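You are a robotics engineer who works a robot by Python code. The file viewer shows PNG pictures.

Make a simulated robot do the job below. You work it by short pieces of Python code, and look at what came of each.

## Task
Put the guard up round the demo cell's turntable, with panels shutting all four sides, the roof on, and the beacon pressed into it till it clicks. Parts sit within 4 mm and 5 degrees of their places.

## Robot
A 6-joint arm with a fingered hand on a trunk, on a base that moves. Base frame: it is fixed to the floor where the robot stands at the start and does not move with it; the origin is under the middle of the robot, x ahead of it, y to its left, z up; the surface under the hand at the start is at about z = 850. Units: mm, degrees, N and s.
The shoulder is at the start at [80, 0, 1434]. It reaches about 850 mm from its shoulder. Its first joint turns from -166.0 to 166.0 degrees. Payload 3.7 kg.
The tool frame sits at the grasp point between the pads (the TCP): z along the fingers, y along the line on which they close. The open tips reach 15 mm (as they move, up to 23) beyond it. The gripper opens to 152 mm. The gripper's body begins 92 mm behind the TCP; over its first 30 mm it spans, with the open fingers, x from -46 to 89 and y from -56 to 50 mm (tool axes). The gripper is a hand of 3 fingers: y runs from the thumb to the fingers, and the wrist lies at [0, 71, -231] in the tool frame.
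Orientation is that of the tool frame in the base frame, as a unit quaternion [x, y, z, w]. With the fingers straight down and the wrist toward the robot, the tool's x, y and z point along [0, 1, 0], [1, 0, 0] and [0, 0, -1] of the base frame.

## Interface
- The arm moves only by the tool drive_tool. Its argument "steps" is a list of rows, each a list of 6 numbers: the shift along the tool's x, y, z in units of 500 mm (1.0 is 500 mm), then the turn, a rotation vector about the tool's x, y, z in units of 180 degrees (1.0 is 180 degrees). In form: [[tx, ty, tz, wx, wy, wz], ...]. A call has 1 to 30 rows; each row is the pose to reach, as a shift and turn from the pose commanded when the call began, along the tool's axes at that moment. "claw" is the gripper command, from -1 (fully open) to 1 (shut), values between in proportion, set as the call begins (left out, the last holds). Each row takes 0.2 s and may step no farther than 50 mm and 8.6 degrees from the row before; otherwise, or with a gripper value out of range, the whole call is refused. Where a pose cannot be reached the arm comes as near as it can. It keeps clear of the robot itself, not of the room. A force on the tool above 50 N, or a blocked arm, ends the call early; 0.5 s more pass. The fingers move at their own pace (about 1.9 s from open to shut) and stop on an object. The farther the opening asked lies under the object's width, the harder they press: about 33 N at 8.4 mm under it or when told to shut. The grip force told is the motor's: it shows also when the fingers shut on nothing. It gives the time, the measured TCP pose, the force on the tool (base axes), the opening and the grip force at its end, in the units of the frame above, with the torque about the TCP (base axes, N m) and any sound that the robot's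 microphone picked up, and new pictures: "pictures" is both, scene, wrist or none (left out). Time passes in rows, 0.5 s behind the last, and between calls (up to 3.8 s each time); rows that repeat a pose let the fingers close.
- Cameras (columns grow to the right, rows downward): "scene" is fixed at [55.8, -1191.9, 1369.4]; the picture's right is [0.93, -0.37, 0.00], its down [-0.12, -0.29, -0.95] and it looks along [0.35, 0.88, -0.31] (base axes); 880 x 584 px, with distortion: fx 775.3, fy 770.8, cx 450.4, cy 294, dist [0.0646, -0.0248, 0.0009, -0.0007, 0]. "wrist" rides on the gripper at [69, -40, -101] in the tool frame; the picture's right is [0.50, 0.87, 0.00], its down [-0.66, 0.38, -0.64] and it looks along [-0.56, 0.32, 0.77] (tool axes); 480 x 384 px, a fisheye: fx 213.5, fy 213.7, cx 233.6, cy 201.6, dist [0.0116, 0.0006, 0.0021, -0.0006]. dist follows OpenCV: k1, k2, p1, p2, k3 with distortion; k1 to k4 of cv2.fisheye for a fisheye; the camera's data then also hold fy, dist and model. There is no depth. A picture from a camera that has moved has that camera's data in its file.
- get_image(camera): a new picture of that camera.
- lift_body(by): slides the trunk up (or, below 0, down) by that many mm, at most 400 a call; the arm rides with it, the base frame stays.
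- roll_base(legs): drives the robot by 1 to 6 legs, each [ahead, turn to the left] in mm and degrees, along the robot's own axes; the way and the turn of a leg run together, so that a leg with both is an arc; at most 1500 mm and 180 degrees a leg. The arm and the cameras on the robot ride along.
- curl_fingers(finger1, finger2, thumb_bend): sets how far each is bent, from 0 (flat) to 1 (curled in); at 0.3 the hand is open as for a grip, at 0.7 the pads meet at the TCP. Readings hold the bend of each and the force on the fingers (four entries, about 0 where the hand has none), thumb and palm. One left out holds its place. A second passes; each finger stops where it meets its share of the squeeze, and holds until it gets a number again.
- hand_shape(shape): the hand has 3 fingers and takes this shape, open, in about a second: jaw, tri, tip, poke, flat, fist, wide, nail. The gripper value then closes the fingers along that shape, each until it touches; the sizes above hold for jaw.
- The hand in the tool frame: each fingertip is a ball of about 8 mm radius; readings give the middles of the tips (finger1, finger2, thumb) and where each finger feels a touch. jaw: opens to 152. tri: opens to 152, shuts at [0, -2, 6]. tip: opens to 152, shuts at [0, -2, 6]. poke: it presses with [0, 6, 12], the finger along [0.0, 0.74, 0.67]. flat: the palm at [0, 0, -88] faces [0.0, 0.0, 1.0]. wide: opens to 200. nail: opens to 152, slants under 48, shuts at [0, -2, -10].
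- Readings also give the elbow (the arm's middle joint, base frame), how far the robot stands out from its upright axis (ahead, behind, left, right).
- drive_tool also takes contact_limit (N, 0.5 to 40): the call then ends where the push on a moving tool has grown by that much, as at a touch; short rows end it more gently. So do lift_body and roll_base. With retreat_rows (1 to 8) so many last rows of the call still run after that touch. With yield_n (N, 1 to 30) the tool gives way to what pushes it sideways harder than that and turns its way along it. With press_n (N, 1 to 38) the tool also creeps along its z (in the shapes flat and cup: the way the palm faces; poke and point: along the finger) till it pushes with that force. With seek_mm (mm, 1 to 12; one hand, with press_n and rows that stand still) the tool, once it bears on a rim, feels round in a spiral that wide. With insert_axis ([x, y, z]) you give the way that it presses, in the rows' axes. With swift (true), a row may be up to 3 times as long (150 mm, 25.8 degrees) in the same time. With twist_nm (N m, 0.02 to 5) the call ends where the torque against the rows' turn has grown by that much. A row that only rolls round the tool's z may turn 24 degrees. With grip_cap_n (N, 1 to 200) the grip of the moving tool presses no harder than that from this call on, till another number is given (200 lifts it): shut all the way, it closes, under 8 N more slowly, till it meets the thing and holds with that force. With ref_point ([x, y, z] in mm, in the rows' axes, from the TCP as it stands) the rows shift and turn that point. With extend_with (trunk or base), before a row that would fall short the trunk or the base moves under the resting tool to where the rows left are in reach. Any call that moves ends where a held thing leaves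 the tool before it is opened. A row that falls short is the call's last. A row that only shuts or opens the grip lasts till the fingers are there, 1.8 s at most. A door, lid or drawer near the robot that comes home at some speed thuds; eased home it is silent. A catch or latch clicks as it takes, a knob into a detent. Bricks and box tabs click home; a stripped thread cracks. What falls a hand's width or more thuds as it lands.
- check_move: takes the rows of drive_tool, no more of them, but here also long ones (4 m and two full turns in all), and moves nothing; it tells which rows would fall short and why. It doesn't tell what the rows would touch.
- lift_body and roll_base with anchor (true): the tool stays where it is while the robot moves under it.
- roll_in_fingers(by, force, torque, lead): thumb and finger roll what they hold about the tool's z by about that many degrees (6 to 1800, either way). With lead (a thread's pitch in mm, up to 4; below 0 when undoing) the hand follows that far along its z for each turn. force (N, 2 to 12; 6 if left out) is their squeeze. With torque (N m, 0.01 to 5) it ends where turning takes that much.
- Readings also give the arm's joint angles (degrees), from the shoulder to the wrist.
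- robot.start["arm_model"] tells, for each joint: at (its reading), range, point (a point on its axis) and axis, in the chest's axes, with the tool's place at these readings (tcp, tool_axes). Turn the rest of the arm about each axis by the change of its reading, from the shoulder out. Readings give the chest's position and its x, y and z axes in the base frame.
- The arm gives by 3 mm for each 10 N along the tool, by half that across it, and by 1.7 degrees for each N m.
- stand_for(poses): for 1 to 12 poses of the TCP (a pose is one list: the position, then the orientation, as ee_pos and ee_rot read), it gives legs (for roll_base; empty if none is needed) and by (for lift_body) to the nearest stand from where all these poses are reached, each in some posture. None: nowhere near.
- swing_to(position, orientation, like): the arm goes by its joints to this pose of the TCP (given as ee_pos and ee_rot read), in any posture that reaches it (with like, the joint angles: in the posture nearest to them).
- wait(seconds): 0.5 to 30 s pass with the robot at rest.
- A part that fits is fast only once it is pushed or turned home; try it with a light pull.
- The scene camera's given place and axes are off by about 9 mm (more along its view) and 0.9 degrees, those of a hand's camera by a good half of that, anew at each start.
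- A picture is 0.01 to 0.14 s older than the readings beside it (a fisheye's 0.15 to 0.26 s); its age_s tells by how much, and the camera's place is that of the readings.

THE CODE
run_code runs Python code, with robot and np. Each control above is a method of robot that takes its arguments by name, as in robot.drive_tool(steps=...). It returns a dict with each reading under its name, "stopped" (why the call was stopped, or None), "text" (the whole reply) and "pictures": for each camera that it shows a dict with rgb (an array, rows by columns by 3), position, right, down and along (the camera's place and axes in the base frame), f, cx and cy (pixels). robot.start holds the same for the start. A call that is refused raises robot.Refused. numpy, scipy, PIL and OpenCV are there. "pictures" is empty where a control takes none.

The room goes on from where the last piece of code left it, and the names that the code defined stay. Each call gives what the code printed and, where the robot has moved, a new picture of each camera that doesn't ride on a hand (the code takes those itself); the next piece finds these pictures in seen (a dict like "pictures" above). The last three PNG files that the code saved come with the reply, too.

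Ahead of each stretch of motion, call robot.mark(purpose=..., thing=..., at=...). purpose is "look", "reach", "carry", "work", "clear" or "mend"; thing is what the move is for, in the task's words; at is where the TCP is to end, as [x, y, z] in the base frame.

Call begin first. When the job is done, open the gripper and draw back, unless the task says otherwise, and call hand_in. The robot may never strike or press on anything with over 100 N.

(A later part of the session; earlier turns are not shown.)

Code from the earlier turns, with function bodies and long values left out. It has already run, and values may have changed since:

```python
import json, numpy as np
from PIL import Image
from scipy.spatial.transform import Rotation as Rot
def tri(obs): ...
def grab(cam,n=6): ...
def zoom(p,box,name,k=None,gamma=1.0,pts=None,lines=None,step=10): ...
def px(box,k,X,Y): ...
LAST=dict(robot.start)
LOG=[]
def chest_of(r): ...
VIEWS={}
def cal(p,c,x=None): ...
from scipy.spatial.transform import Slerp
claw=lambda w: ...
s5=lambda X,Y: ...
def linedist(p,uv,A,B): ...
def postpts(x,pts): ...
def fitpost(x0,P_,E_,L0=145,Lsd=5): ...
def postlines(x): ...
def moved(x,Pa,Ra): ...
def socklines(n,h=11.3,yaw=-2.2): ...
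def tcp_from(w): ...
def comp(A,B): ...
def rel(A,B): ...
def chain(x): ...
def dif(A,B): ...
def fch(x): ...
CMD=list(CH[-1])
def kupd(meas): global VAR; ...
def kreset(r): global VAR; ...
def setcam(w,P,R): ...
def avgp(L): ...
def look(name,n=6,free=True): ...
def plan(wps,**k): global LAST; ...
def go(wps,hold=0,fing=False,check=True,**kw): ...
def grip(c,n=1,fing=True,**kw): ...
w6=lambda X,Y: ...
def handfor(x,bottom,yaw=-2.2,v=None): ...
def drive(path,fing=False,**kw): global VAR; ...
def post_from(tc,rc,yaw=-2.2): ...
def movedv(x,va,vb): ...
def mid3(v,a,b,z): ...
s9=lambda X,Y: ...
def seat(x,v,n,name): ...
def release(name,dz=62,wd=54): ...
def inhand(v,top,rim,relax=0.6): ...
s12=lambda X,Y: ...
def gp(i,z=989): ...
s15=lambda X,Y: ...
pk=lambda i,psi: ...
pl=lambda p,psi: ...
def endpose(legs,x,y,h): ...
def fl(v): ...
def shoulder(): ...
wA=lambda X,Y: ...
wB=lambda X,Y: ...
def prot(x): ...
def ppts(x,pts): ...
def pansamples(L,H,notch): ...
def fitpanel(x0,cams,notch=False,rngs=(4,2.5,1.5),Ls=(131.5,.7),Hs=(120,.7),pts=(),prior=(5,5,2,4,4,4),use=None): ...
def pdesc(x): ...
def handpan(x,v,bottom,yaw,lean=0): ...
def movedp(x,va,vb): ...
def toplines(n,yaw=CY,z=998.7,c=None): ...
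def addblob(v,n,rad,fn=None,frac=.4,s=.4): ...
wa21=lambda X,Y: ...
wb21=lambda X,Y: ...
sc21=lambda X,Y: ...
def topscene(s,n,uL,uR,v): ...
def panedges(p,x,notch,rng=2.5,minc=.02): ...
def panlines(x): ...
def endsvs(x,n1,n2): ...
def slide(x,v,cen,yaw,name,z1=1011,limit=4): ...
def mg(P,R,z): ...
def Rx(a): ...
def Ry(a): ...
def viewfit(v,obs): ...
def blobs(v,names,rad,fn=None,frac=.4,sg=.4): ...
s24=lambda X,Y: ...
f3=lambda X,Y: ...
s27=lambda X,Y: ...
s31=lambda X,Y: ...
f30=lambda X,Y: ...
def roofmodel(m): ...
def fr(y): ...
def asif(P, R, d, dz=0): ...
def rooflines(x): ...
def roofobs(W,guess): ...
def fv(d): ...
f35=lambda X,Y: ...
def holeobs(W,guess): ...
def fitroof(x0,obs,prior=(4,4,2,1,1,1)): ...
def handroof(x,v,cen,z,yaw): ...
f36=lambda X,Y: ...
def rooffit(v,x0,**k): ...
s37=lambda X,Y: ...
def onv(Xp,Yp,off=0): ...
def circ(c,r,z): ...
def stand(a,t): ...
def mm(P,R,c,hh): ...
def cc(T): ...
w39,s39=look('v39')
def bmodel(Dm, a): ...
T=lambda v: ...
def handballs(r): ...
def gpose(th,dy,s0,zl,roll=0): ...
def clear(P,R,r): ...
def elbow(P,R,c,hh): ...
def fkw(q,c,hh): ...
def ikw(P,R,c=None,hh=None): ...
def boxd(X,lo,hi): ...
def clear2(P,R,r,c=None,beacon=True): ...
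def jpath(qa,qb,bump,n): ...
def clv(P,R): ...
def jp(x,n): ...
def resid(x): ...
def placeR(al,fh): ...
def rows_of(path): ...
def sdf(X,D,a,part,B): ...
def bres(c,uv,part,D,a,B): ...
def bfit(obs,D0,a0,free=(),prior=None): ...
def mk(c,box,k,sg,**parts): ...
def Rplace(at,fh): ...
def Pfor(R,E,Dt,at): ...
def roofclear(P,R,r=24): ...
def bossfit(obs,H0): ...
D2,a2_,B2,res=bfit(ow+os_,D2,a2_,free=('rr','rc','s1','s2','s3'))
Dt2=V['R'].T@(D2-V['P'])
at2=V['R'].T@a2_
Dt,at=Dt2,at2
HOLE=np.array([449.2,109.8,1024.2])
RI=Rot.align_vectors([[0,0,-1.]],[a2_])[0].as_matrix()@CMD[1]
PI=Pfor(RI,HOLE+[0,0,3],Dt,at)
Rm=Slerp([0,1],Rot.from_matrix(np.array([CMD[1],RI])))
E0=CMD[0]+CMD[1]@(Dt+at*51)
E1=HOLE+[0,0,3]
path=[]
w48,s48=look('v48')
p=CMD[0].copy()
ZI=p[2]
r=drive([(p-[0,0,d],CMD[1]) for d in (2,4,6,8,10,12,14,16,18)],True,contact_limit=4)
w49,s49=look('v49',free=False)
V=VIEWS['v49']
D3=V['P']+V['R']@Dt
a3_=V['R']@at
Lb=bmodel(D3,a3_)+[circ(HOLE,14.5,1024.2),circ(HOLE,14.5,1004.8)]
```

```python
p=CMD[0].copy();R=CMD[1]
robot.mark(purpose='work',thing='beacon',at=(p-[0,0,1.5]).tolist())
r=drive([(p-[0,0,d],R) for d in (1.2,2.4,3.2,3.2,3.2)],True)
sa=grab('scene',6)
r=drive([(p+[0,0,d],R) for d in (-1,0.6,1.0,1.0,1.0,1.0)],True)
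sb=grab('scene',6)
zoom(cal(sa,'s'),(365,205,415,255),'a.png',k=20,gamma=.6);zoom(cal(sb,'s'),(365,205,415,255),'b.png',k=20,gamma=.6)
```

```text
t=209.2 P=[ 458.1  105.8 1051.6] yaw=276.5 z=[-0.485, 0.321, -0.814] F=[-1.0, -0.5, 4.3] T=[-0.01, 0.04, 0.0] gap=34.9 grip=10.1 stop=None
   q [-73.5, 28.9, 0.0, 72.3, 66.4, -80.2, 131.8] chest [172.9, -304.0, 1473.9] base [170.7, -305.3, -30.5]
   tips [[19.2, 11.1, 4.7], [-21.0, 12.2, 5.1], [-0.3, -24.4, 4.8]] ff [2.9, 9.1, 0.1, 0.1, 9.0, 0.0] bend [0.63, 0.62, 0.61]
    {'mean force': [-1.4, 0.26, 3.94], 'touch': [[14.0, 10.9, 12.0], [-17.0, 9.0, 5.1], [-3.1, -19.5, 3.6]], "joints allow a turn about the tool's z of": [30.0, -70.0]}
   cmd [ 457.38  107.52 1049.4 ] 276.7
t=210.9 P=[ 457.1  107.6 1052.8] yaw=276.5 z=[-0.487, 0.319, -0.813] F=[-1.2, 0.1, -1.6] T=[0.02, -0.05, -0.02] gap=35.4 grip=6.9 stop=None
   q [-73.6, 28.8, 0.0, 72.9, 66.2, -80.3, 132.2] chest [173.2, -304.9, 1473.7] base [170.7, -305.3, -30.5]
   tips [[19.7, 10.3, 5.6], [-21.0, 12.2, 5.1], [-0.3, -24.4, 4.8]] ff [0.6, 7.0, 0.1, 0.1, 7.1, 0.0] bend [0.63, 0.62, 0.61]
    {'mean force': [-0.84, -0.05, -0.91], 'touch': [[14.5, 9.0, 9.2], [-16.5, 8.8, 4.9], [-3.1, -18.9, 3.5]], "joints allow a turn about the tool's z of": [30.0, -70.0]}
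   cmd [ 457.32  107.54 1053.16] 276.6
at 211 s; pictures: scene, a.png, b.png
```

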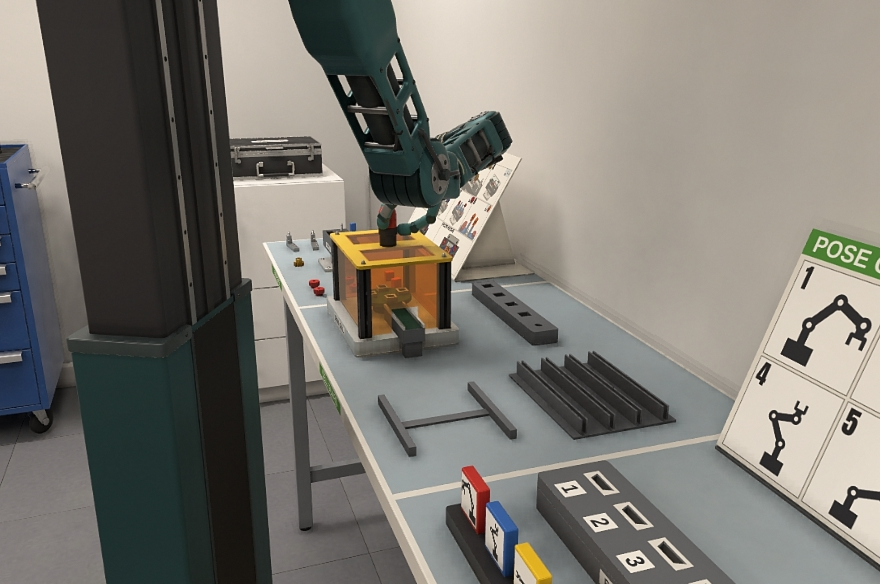

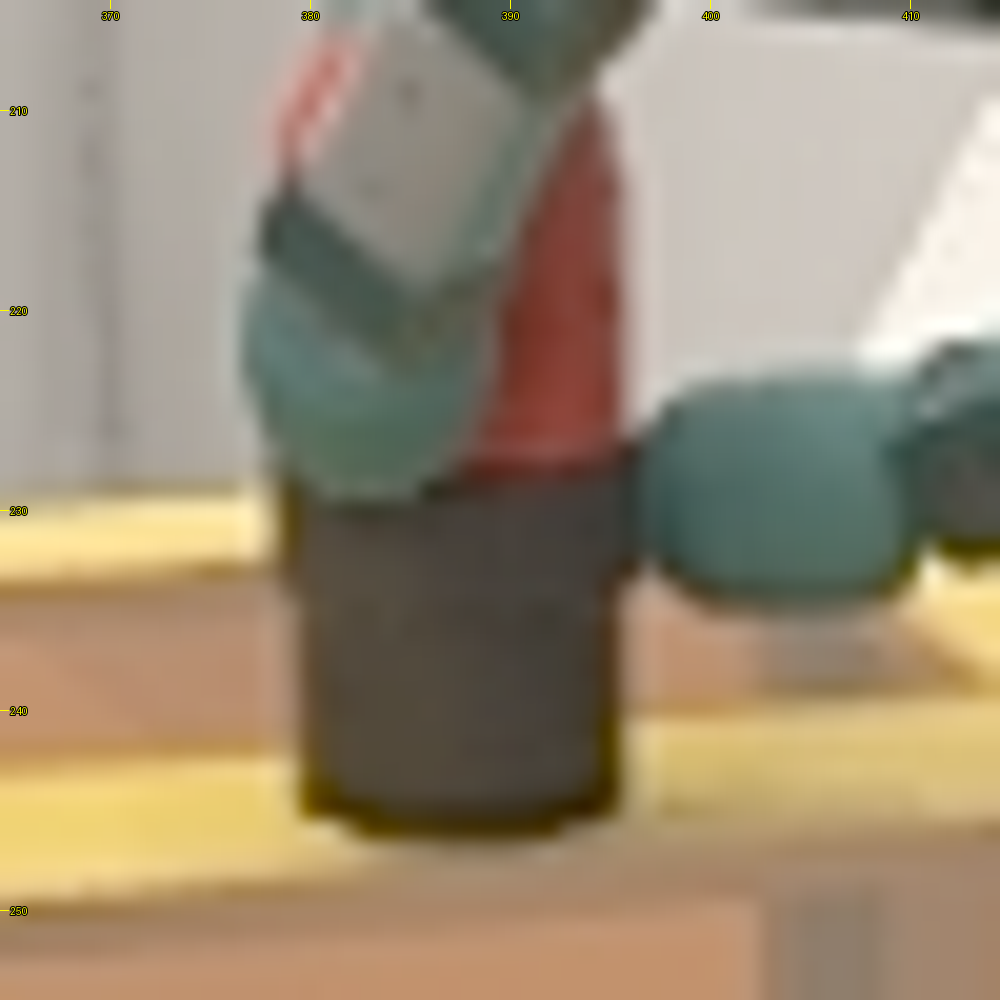

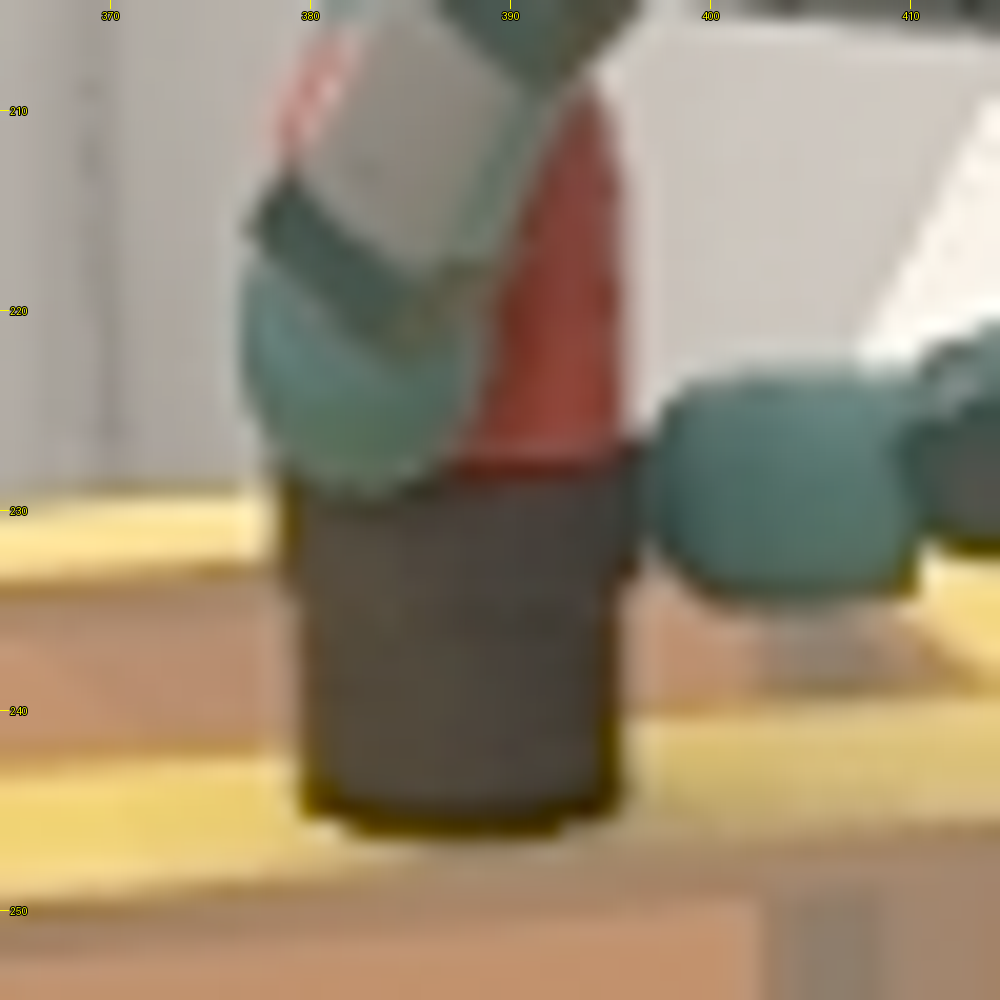

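```python
p1=CMD[0].copy()
r=drive([(p1+[0,0,d],R) for d in (1.0,1.7,1.7,1.7,1.7,1.7)],True)
sc=grab('scene',6)
zoom(cal(sc,'s'),(365,205,415,255),'a.png',k=20,gamma=.6)
def vshift(A,B,box):
    x0,y0,x1,y1=box;a=A['rgb'][y0:y1,x0:x1].astype(float).mean(2);b=B['rgb'][y0:y1,x0:x1].astype(float).mean(2)
    b=(b-b.mean())/b.std()*a.std()+a.mean();g=np.gradient((a+b)/2,axis=0);return -((b-a)*g).sum()/(g*g).sum()*1.8
for nm,bx in [('collar/red',(390,224,395,232)),('boss foot',(382,241,393,250)),('roof front',(375,256,430,270))]:
    print(nm,round(vshift(sa,sb,bx),2),round(vshift(sa,sc,bx),2))
```

```text
t=212.6 P=[ 456.8  108.  1054.5] yaw=276.6 z=[-0.485, 0.319, -0.814] F=[0.3, -0.1, -3.0] T=[-0.04, -0.01, -0.02] gap=34.1 grip=9.8 stop=None
   q [-73.7, 28.9, 0.0, 73.2, 66.0, -80.4, 132.6] chest [173.5, -304.7, 1473.7] base [170.7, -305.3, -30.5]
   tips [[19.7, 10.6, 4.5], [-21.0, 12.2, 5.1], [0.5, -22.5, 4.7]] ff [2.4, 9.1, 0.0, 0.1, 9.5, 0.1] bend [0.63, 0.62, 0.61]
    {'mean force': [-0.17, -0.08, -2.38], 'touch': [[13.6, 10.4, 9.4], [-17.0, 9.0, 4.8], [-3.3, -18.7, 4.6]], "joints allow a turn about the tool's z of": [30.0, -70.0]}
   cmd [ 457.22  107.63 1054.73] 276.6
collar/red -0.32 -0.82
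boss foot -0.19 -1.98
roof front -0.0 -2.13
at 213 s; pictures: scene, a.png
```

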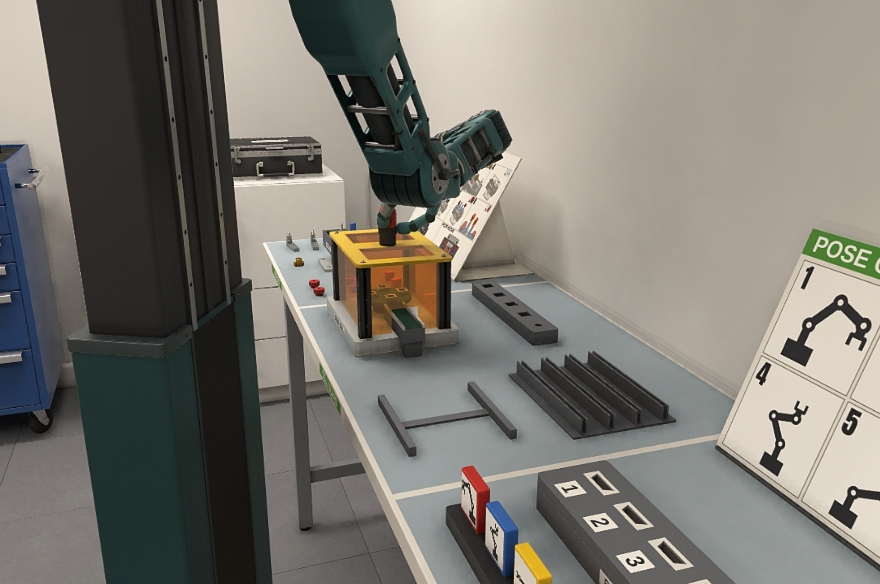

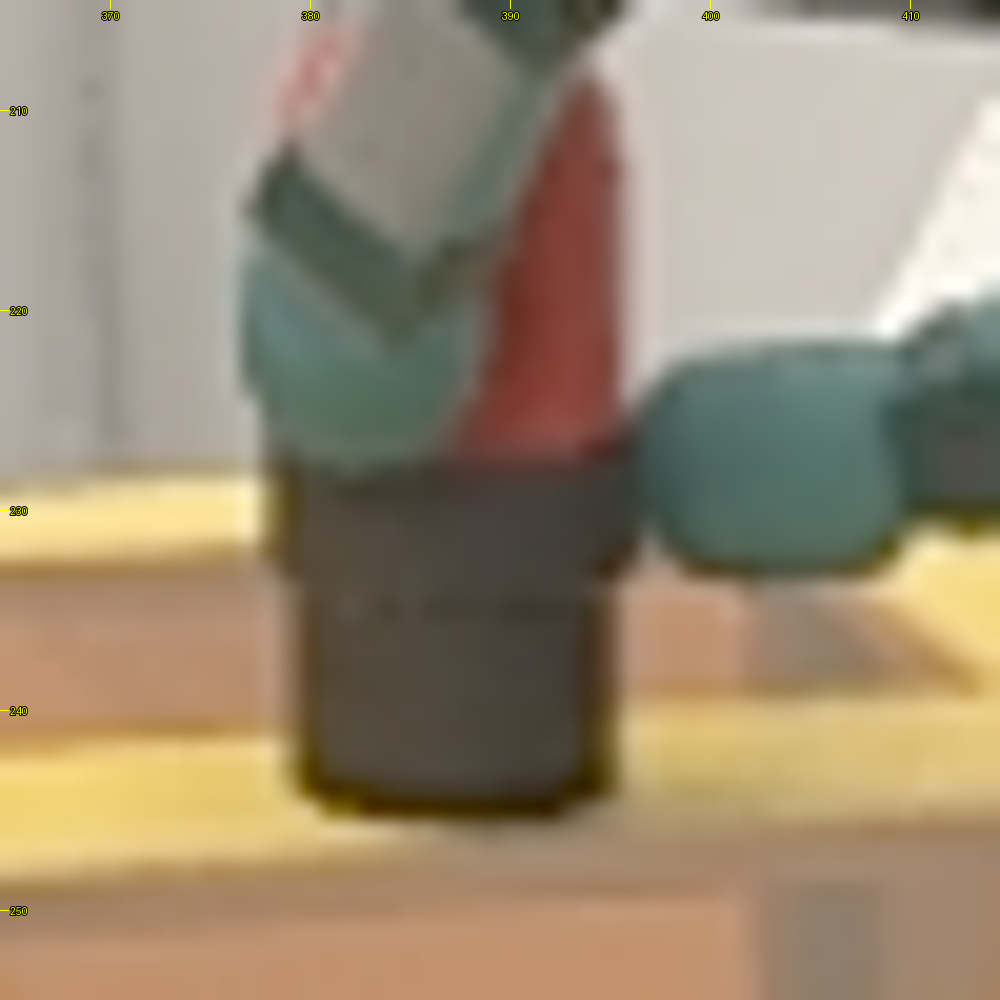

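```python
R=CMD[1];pd=np.r_[CMD[0][:2],1050.2];up=-R[:,2]
def bclear(P,R,r):
    o=[];Db=np.r_[HOLE[:2],1024.2+36.5]
    for c,rad,n in handballs(r):
        X_=P+R@c;t=np.clip(Db[2]-X_[2],0,55);o.append((round(float(np.linalg.norm(X_-Db+[0,0,t])-16.5-rad),1),n))
    return min(o)
dirn=up*.6+np.array([0,0,.4]);dirn/=np.linalg.norm(dirn)
ch,h=chest_of(LAST)
for d in (0,10,20,40,60,110): P=pd+[0,0,1.5]+dirn*d;print(d,P.round(0),bclear(P,R,36),roofclear(P,R,36)[0],mm(P,R,ch,h))
robot.mark(purpose='work',thing='beacon',at=pd.tolist())
r=drive([(np.r_[pd[:2],z],R) for z in (1053,1051.4,1050.2,1050.2,1050.2)],True)
sd=grab('scene',6)
for nm,bx in [('collar/red',(390,224,395,232)),('boss foot',(382,241,393,250)),('roof front',(375,256,430,270))]: print(nm,round(vshift(sa,sd,bx),2))
```

```text
0 [ 457.  108. 1052.] (9.2, 'tip') (7.8, 'tip') 35/530/q7=132
10 [ 460.  106. 1061.] (8.9, 'tip') (17.1, 'tip') 34/526/q7=134
20 [ 463.  104. 1070.] (10.1, 'tip') (26.5, 'tip') 33/522/q7=135
40 [ 469.  100. 1089.] (19.3, 'tip') (45.1, 'tip') 30/515/q7=138
60 [ 476.   96. 1108.] (33.7, 'tip') (63.7, 'tip') 28/509/q7=140
110 [ 491.   86. 1154.] (72.7, 'tip') (110.3, 'tip') 24/497/q7=147
t=214.1 P=[ 456.5  107.5 1052.7] yaw=276.6 z=[-0.487, 0.32, -0.812] F=[-1.3, 0.0, 3.2] T=[-0.02, -0.02, -0.04] gap=34.7 grip=9.9 stop=None
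   q [-73.6, 28.9, 0.0, 72.5, 66.3, -80.1, 132.0] chest [172.7, -305.4, 1473.7] base [170.7, -305.3, -30.5]
   tips [[19.7, 10.6, 4.5], [-21.0, 12.2, 5.1], [0.3, -23.5, 4.6]] ff [3.3, 9.5, 0.0, 0.1, 9.0, 0.0] bend [0.63, 0.62, 0.61]
    {'mean force': [-1.08, 0.24, 3.45], 'touch': [[14.0, 12.4, 12.7], [-16.9, 9.0, 5.9], [-2.3, -18.9, 5.7]], "joints allow a turn about the tool's z of": [30.0, -70.0]}
   cmd [ 457.1  107.6 1050.9] 276.6
collar/red -0.28
boss foot -0.24
roof front -0.14
at 214 s; pictures: scene
```

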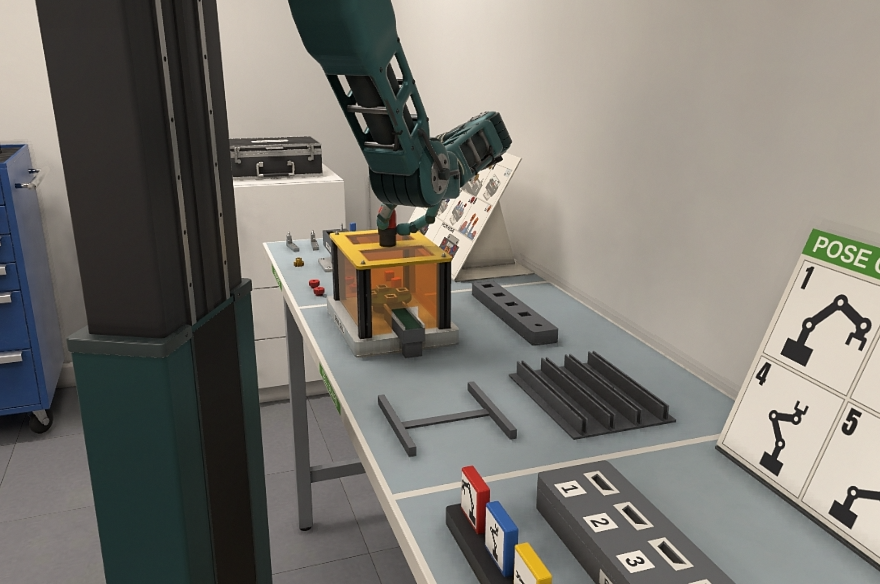

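```python
p=CMD[0]+[0,0,1.5];R=CMD[1]
robot.mark(purpose='clear',thing='beacon',at=(p+dirn*140).tolist())
r=drive([(p+dirn*d,R) for d in (0,0,8,28,60,95,125,140)],True,claw=claw(64))
w50,s50=look('v50')
zoom(w50,(0,0,480,384),'a.png',k=3,step=40)
zoom(s50,(310,185,480,365),'b.png',k=7,step=20)
```

```text
t=216.1 P=[ 499.9   80.7 1184.2] yaw=276.6 z=[-0.485, 0.319, -0.814] F=[0.5, 0.5, -0.7] T=[-0.01, -0.03, -0.03] gap=64.3 grip=0.2 stop=None
   q [-67.7, 37.9, 0.0, 85.9, 67.6, -94.1, 150.3] chest [173.3, -305.1, 1473.7] base [170.7, -305.3, -30.5]
   tips [[35.1, 20.3, 6.2], [-35.0, 20.6, 6.4], [-0.1, -39.9, 5.0]] ff [0.0, 0.1, 0.1, 0.0, 0.0, 0.1] bend [0.53, 0.53, 0.53]
    {"joints allow a turn about the tool's z of": [20.0, -40.0]}
   cmd [ 499.8    79.78 1183.09] 276.6
at 216 s; pictures: scene, a.png, b.png
```

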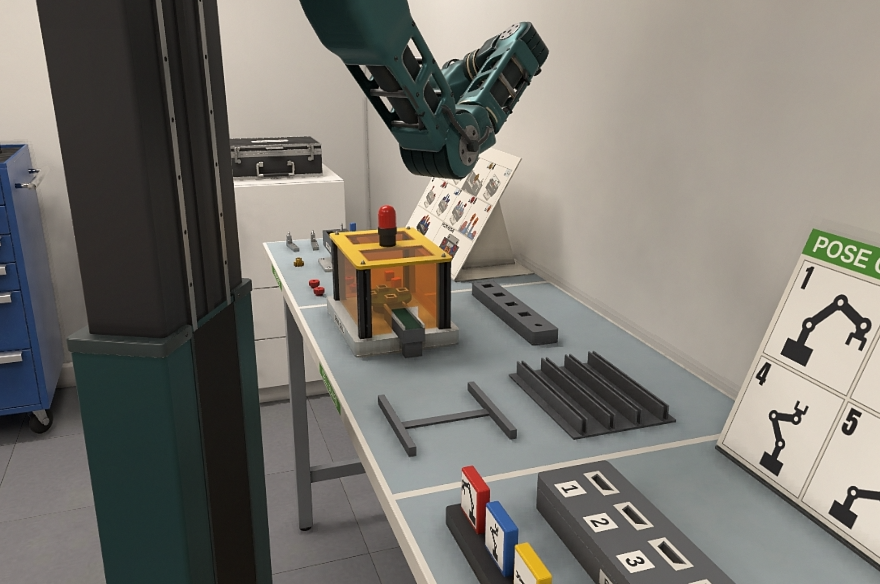

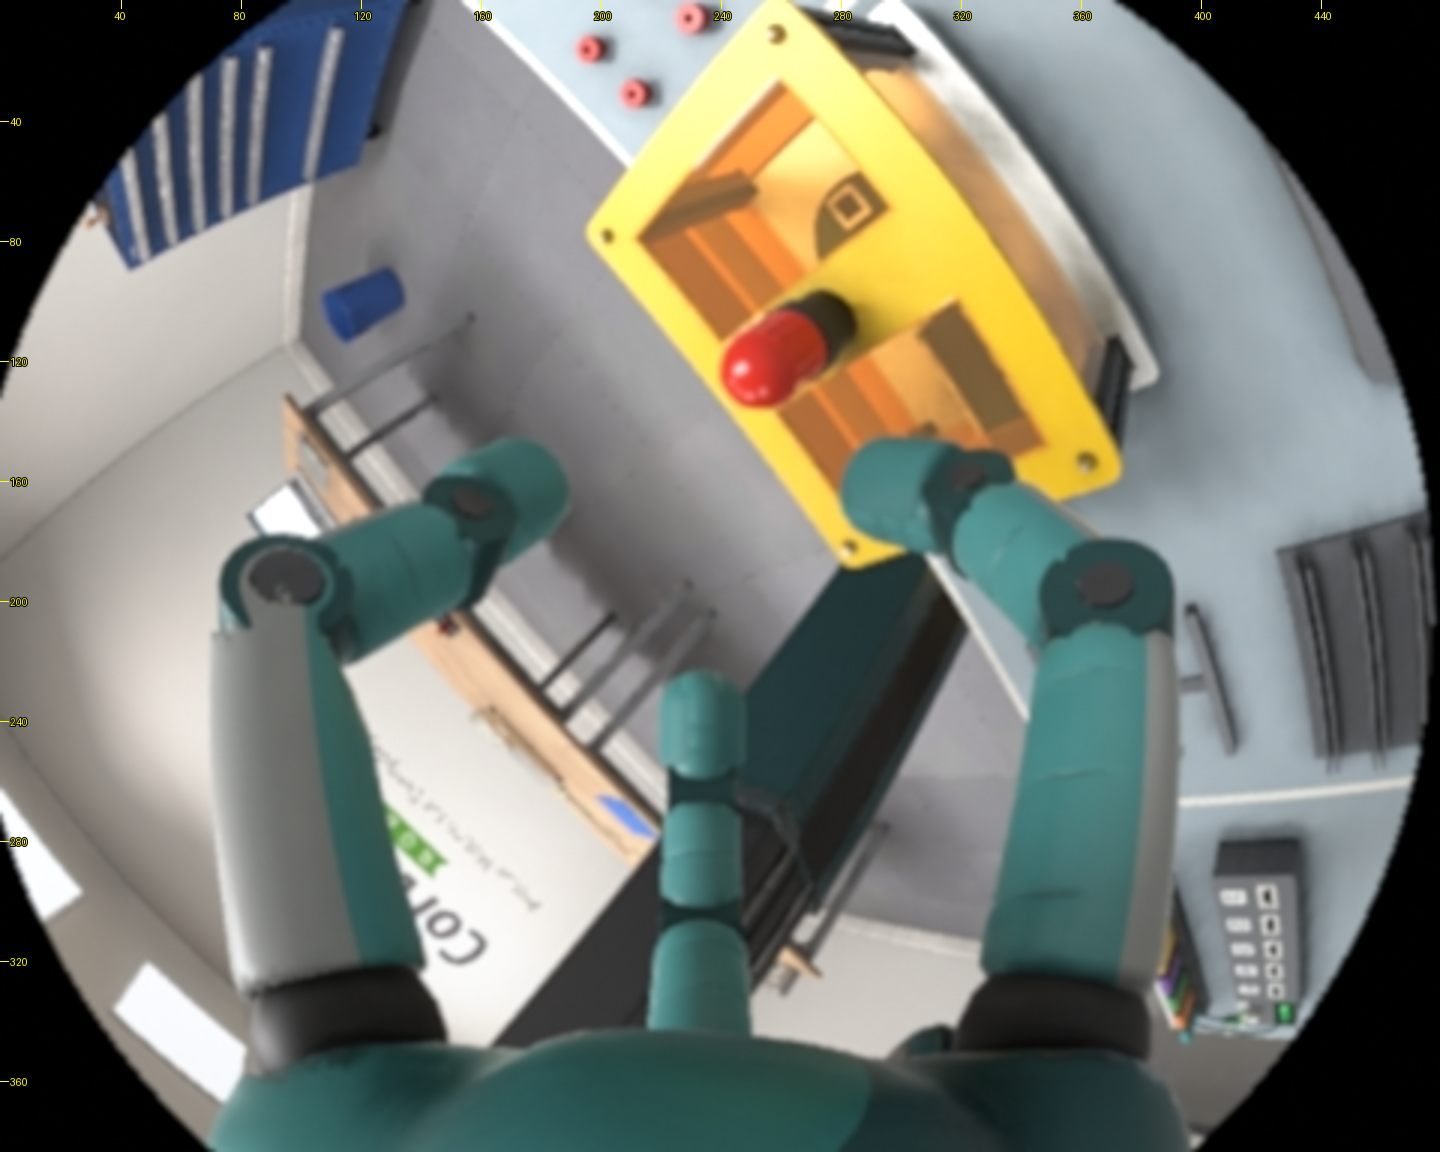

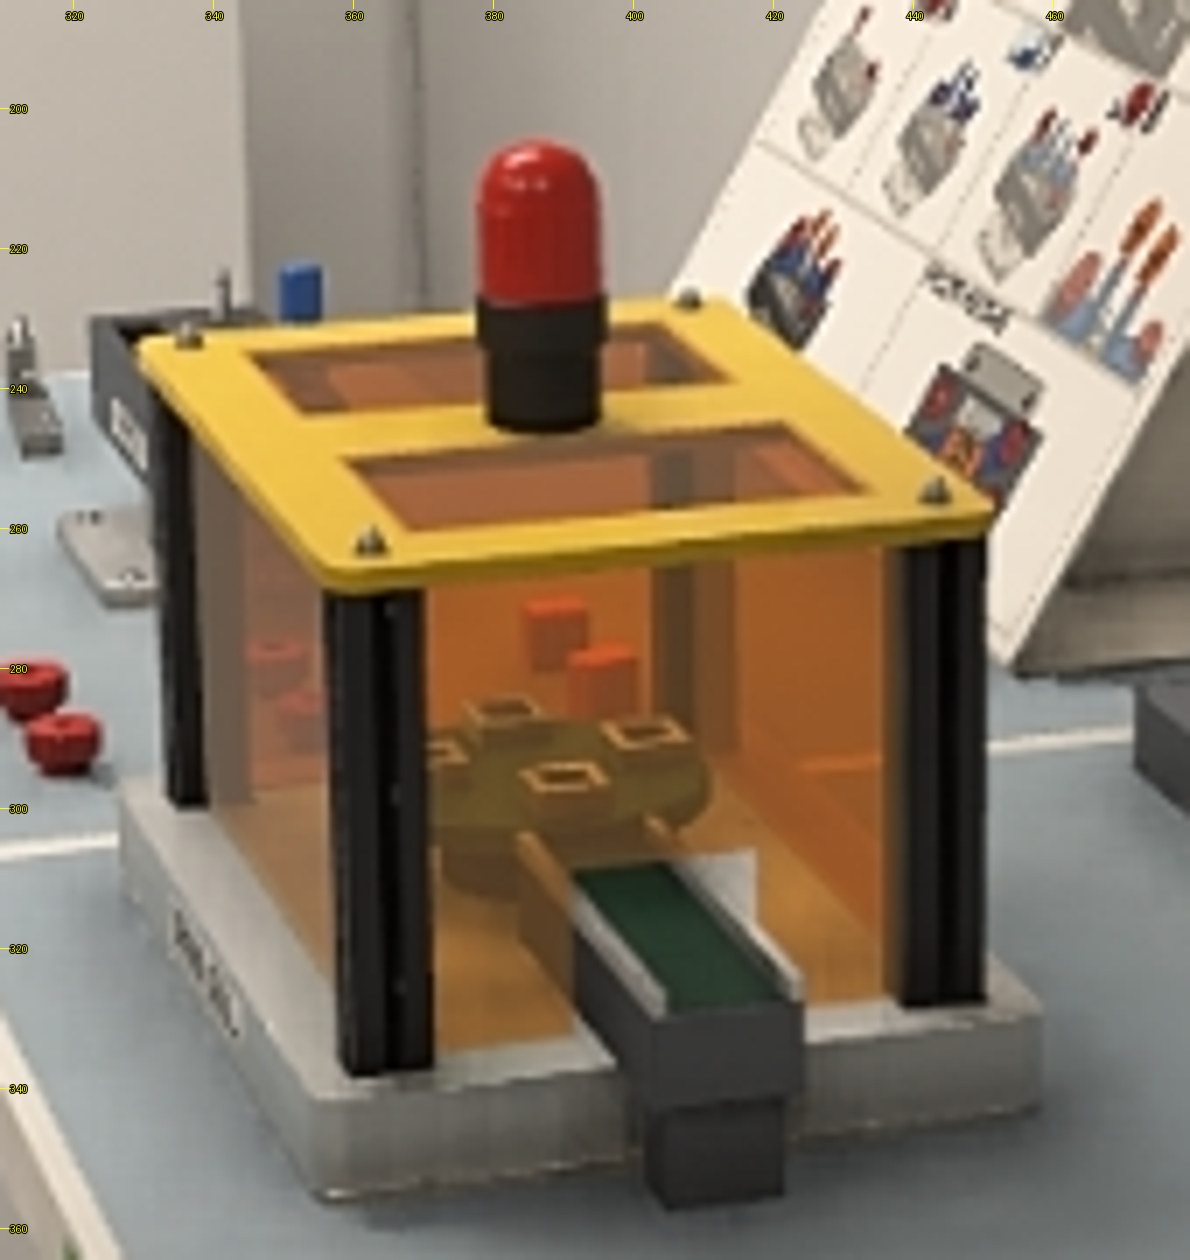

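```python
Db=np.r_[HOLE[:2],1024.2+36.7];Lb=bmodel(Db,np.array([0,0,-1.]))
Xd,res=tri([(s50,px((310,185),7,539,203)),(w50,px((0,0),3,760,368))]);print('dome centre',Xd,'nominal',Db,res)
for nm,bx in [('boss foot',(382,241,393,250)),('roof front',(375,256,430,270)),('roof W',(330,232,345,242))]: print(nm,round(vshift(s39,s50,bx),2))
zoom(s50,(362,198,412,252),'a.png',k=18,lines=Lb,gamma=.7)
s0=VIEWS['v0']['s']['rgb'];Image.fromarray(np.vstack([s0[150:584,240:880],s50['rgb'][150:584,240:880]])).resize((960,1302),Image.BICUBIC).save('b.png')
```

```text
dome centre [ 448.56  110.63 1062.1 ] nominal [ 449.2  109.8 1060.9] [array([-0.3, -0.2]), array([ 0.6, -0.2])]
boss foot -0.29
roof front -0.28
roof W -0.04
at 216 s; pictures: a.png, b.png
```

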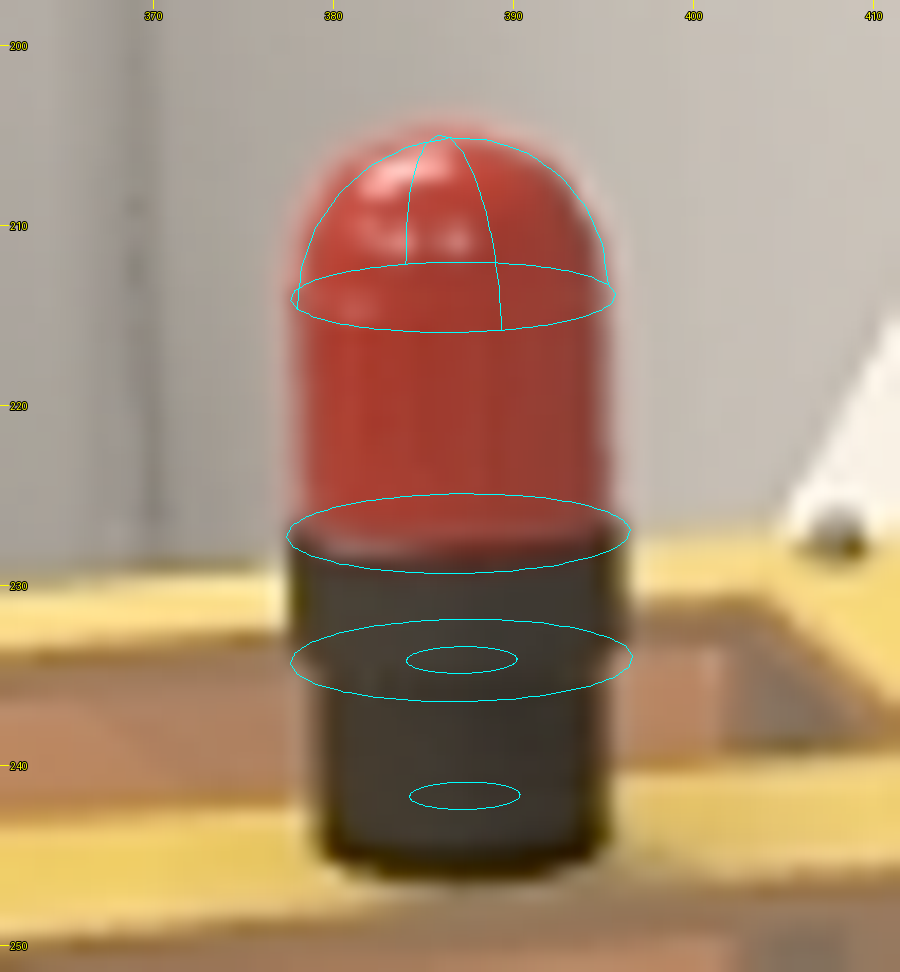

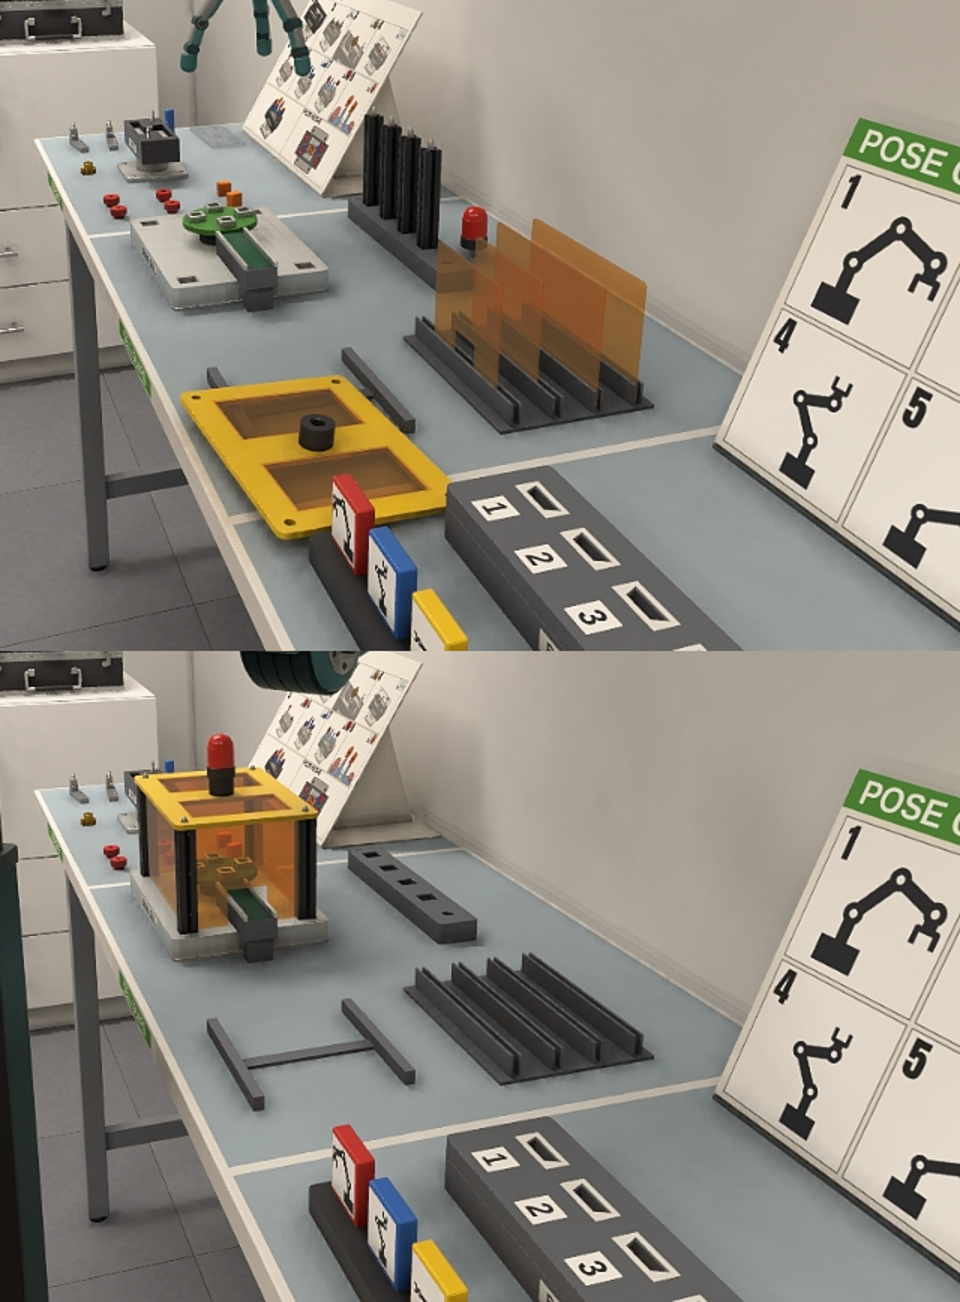

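Request:
hand_in()

```text
Handed in.
```

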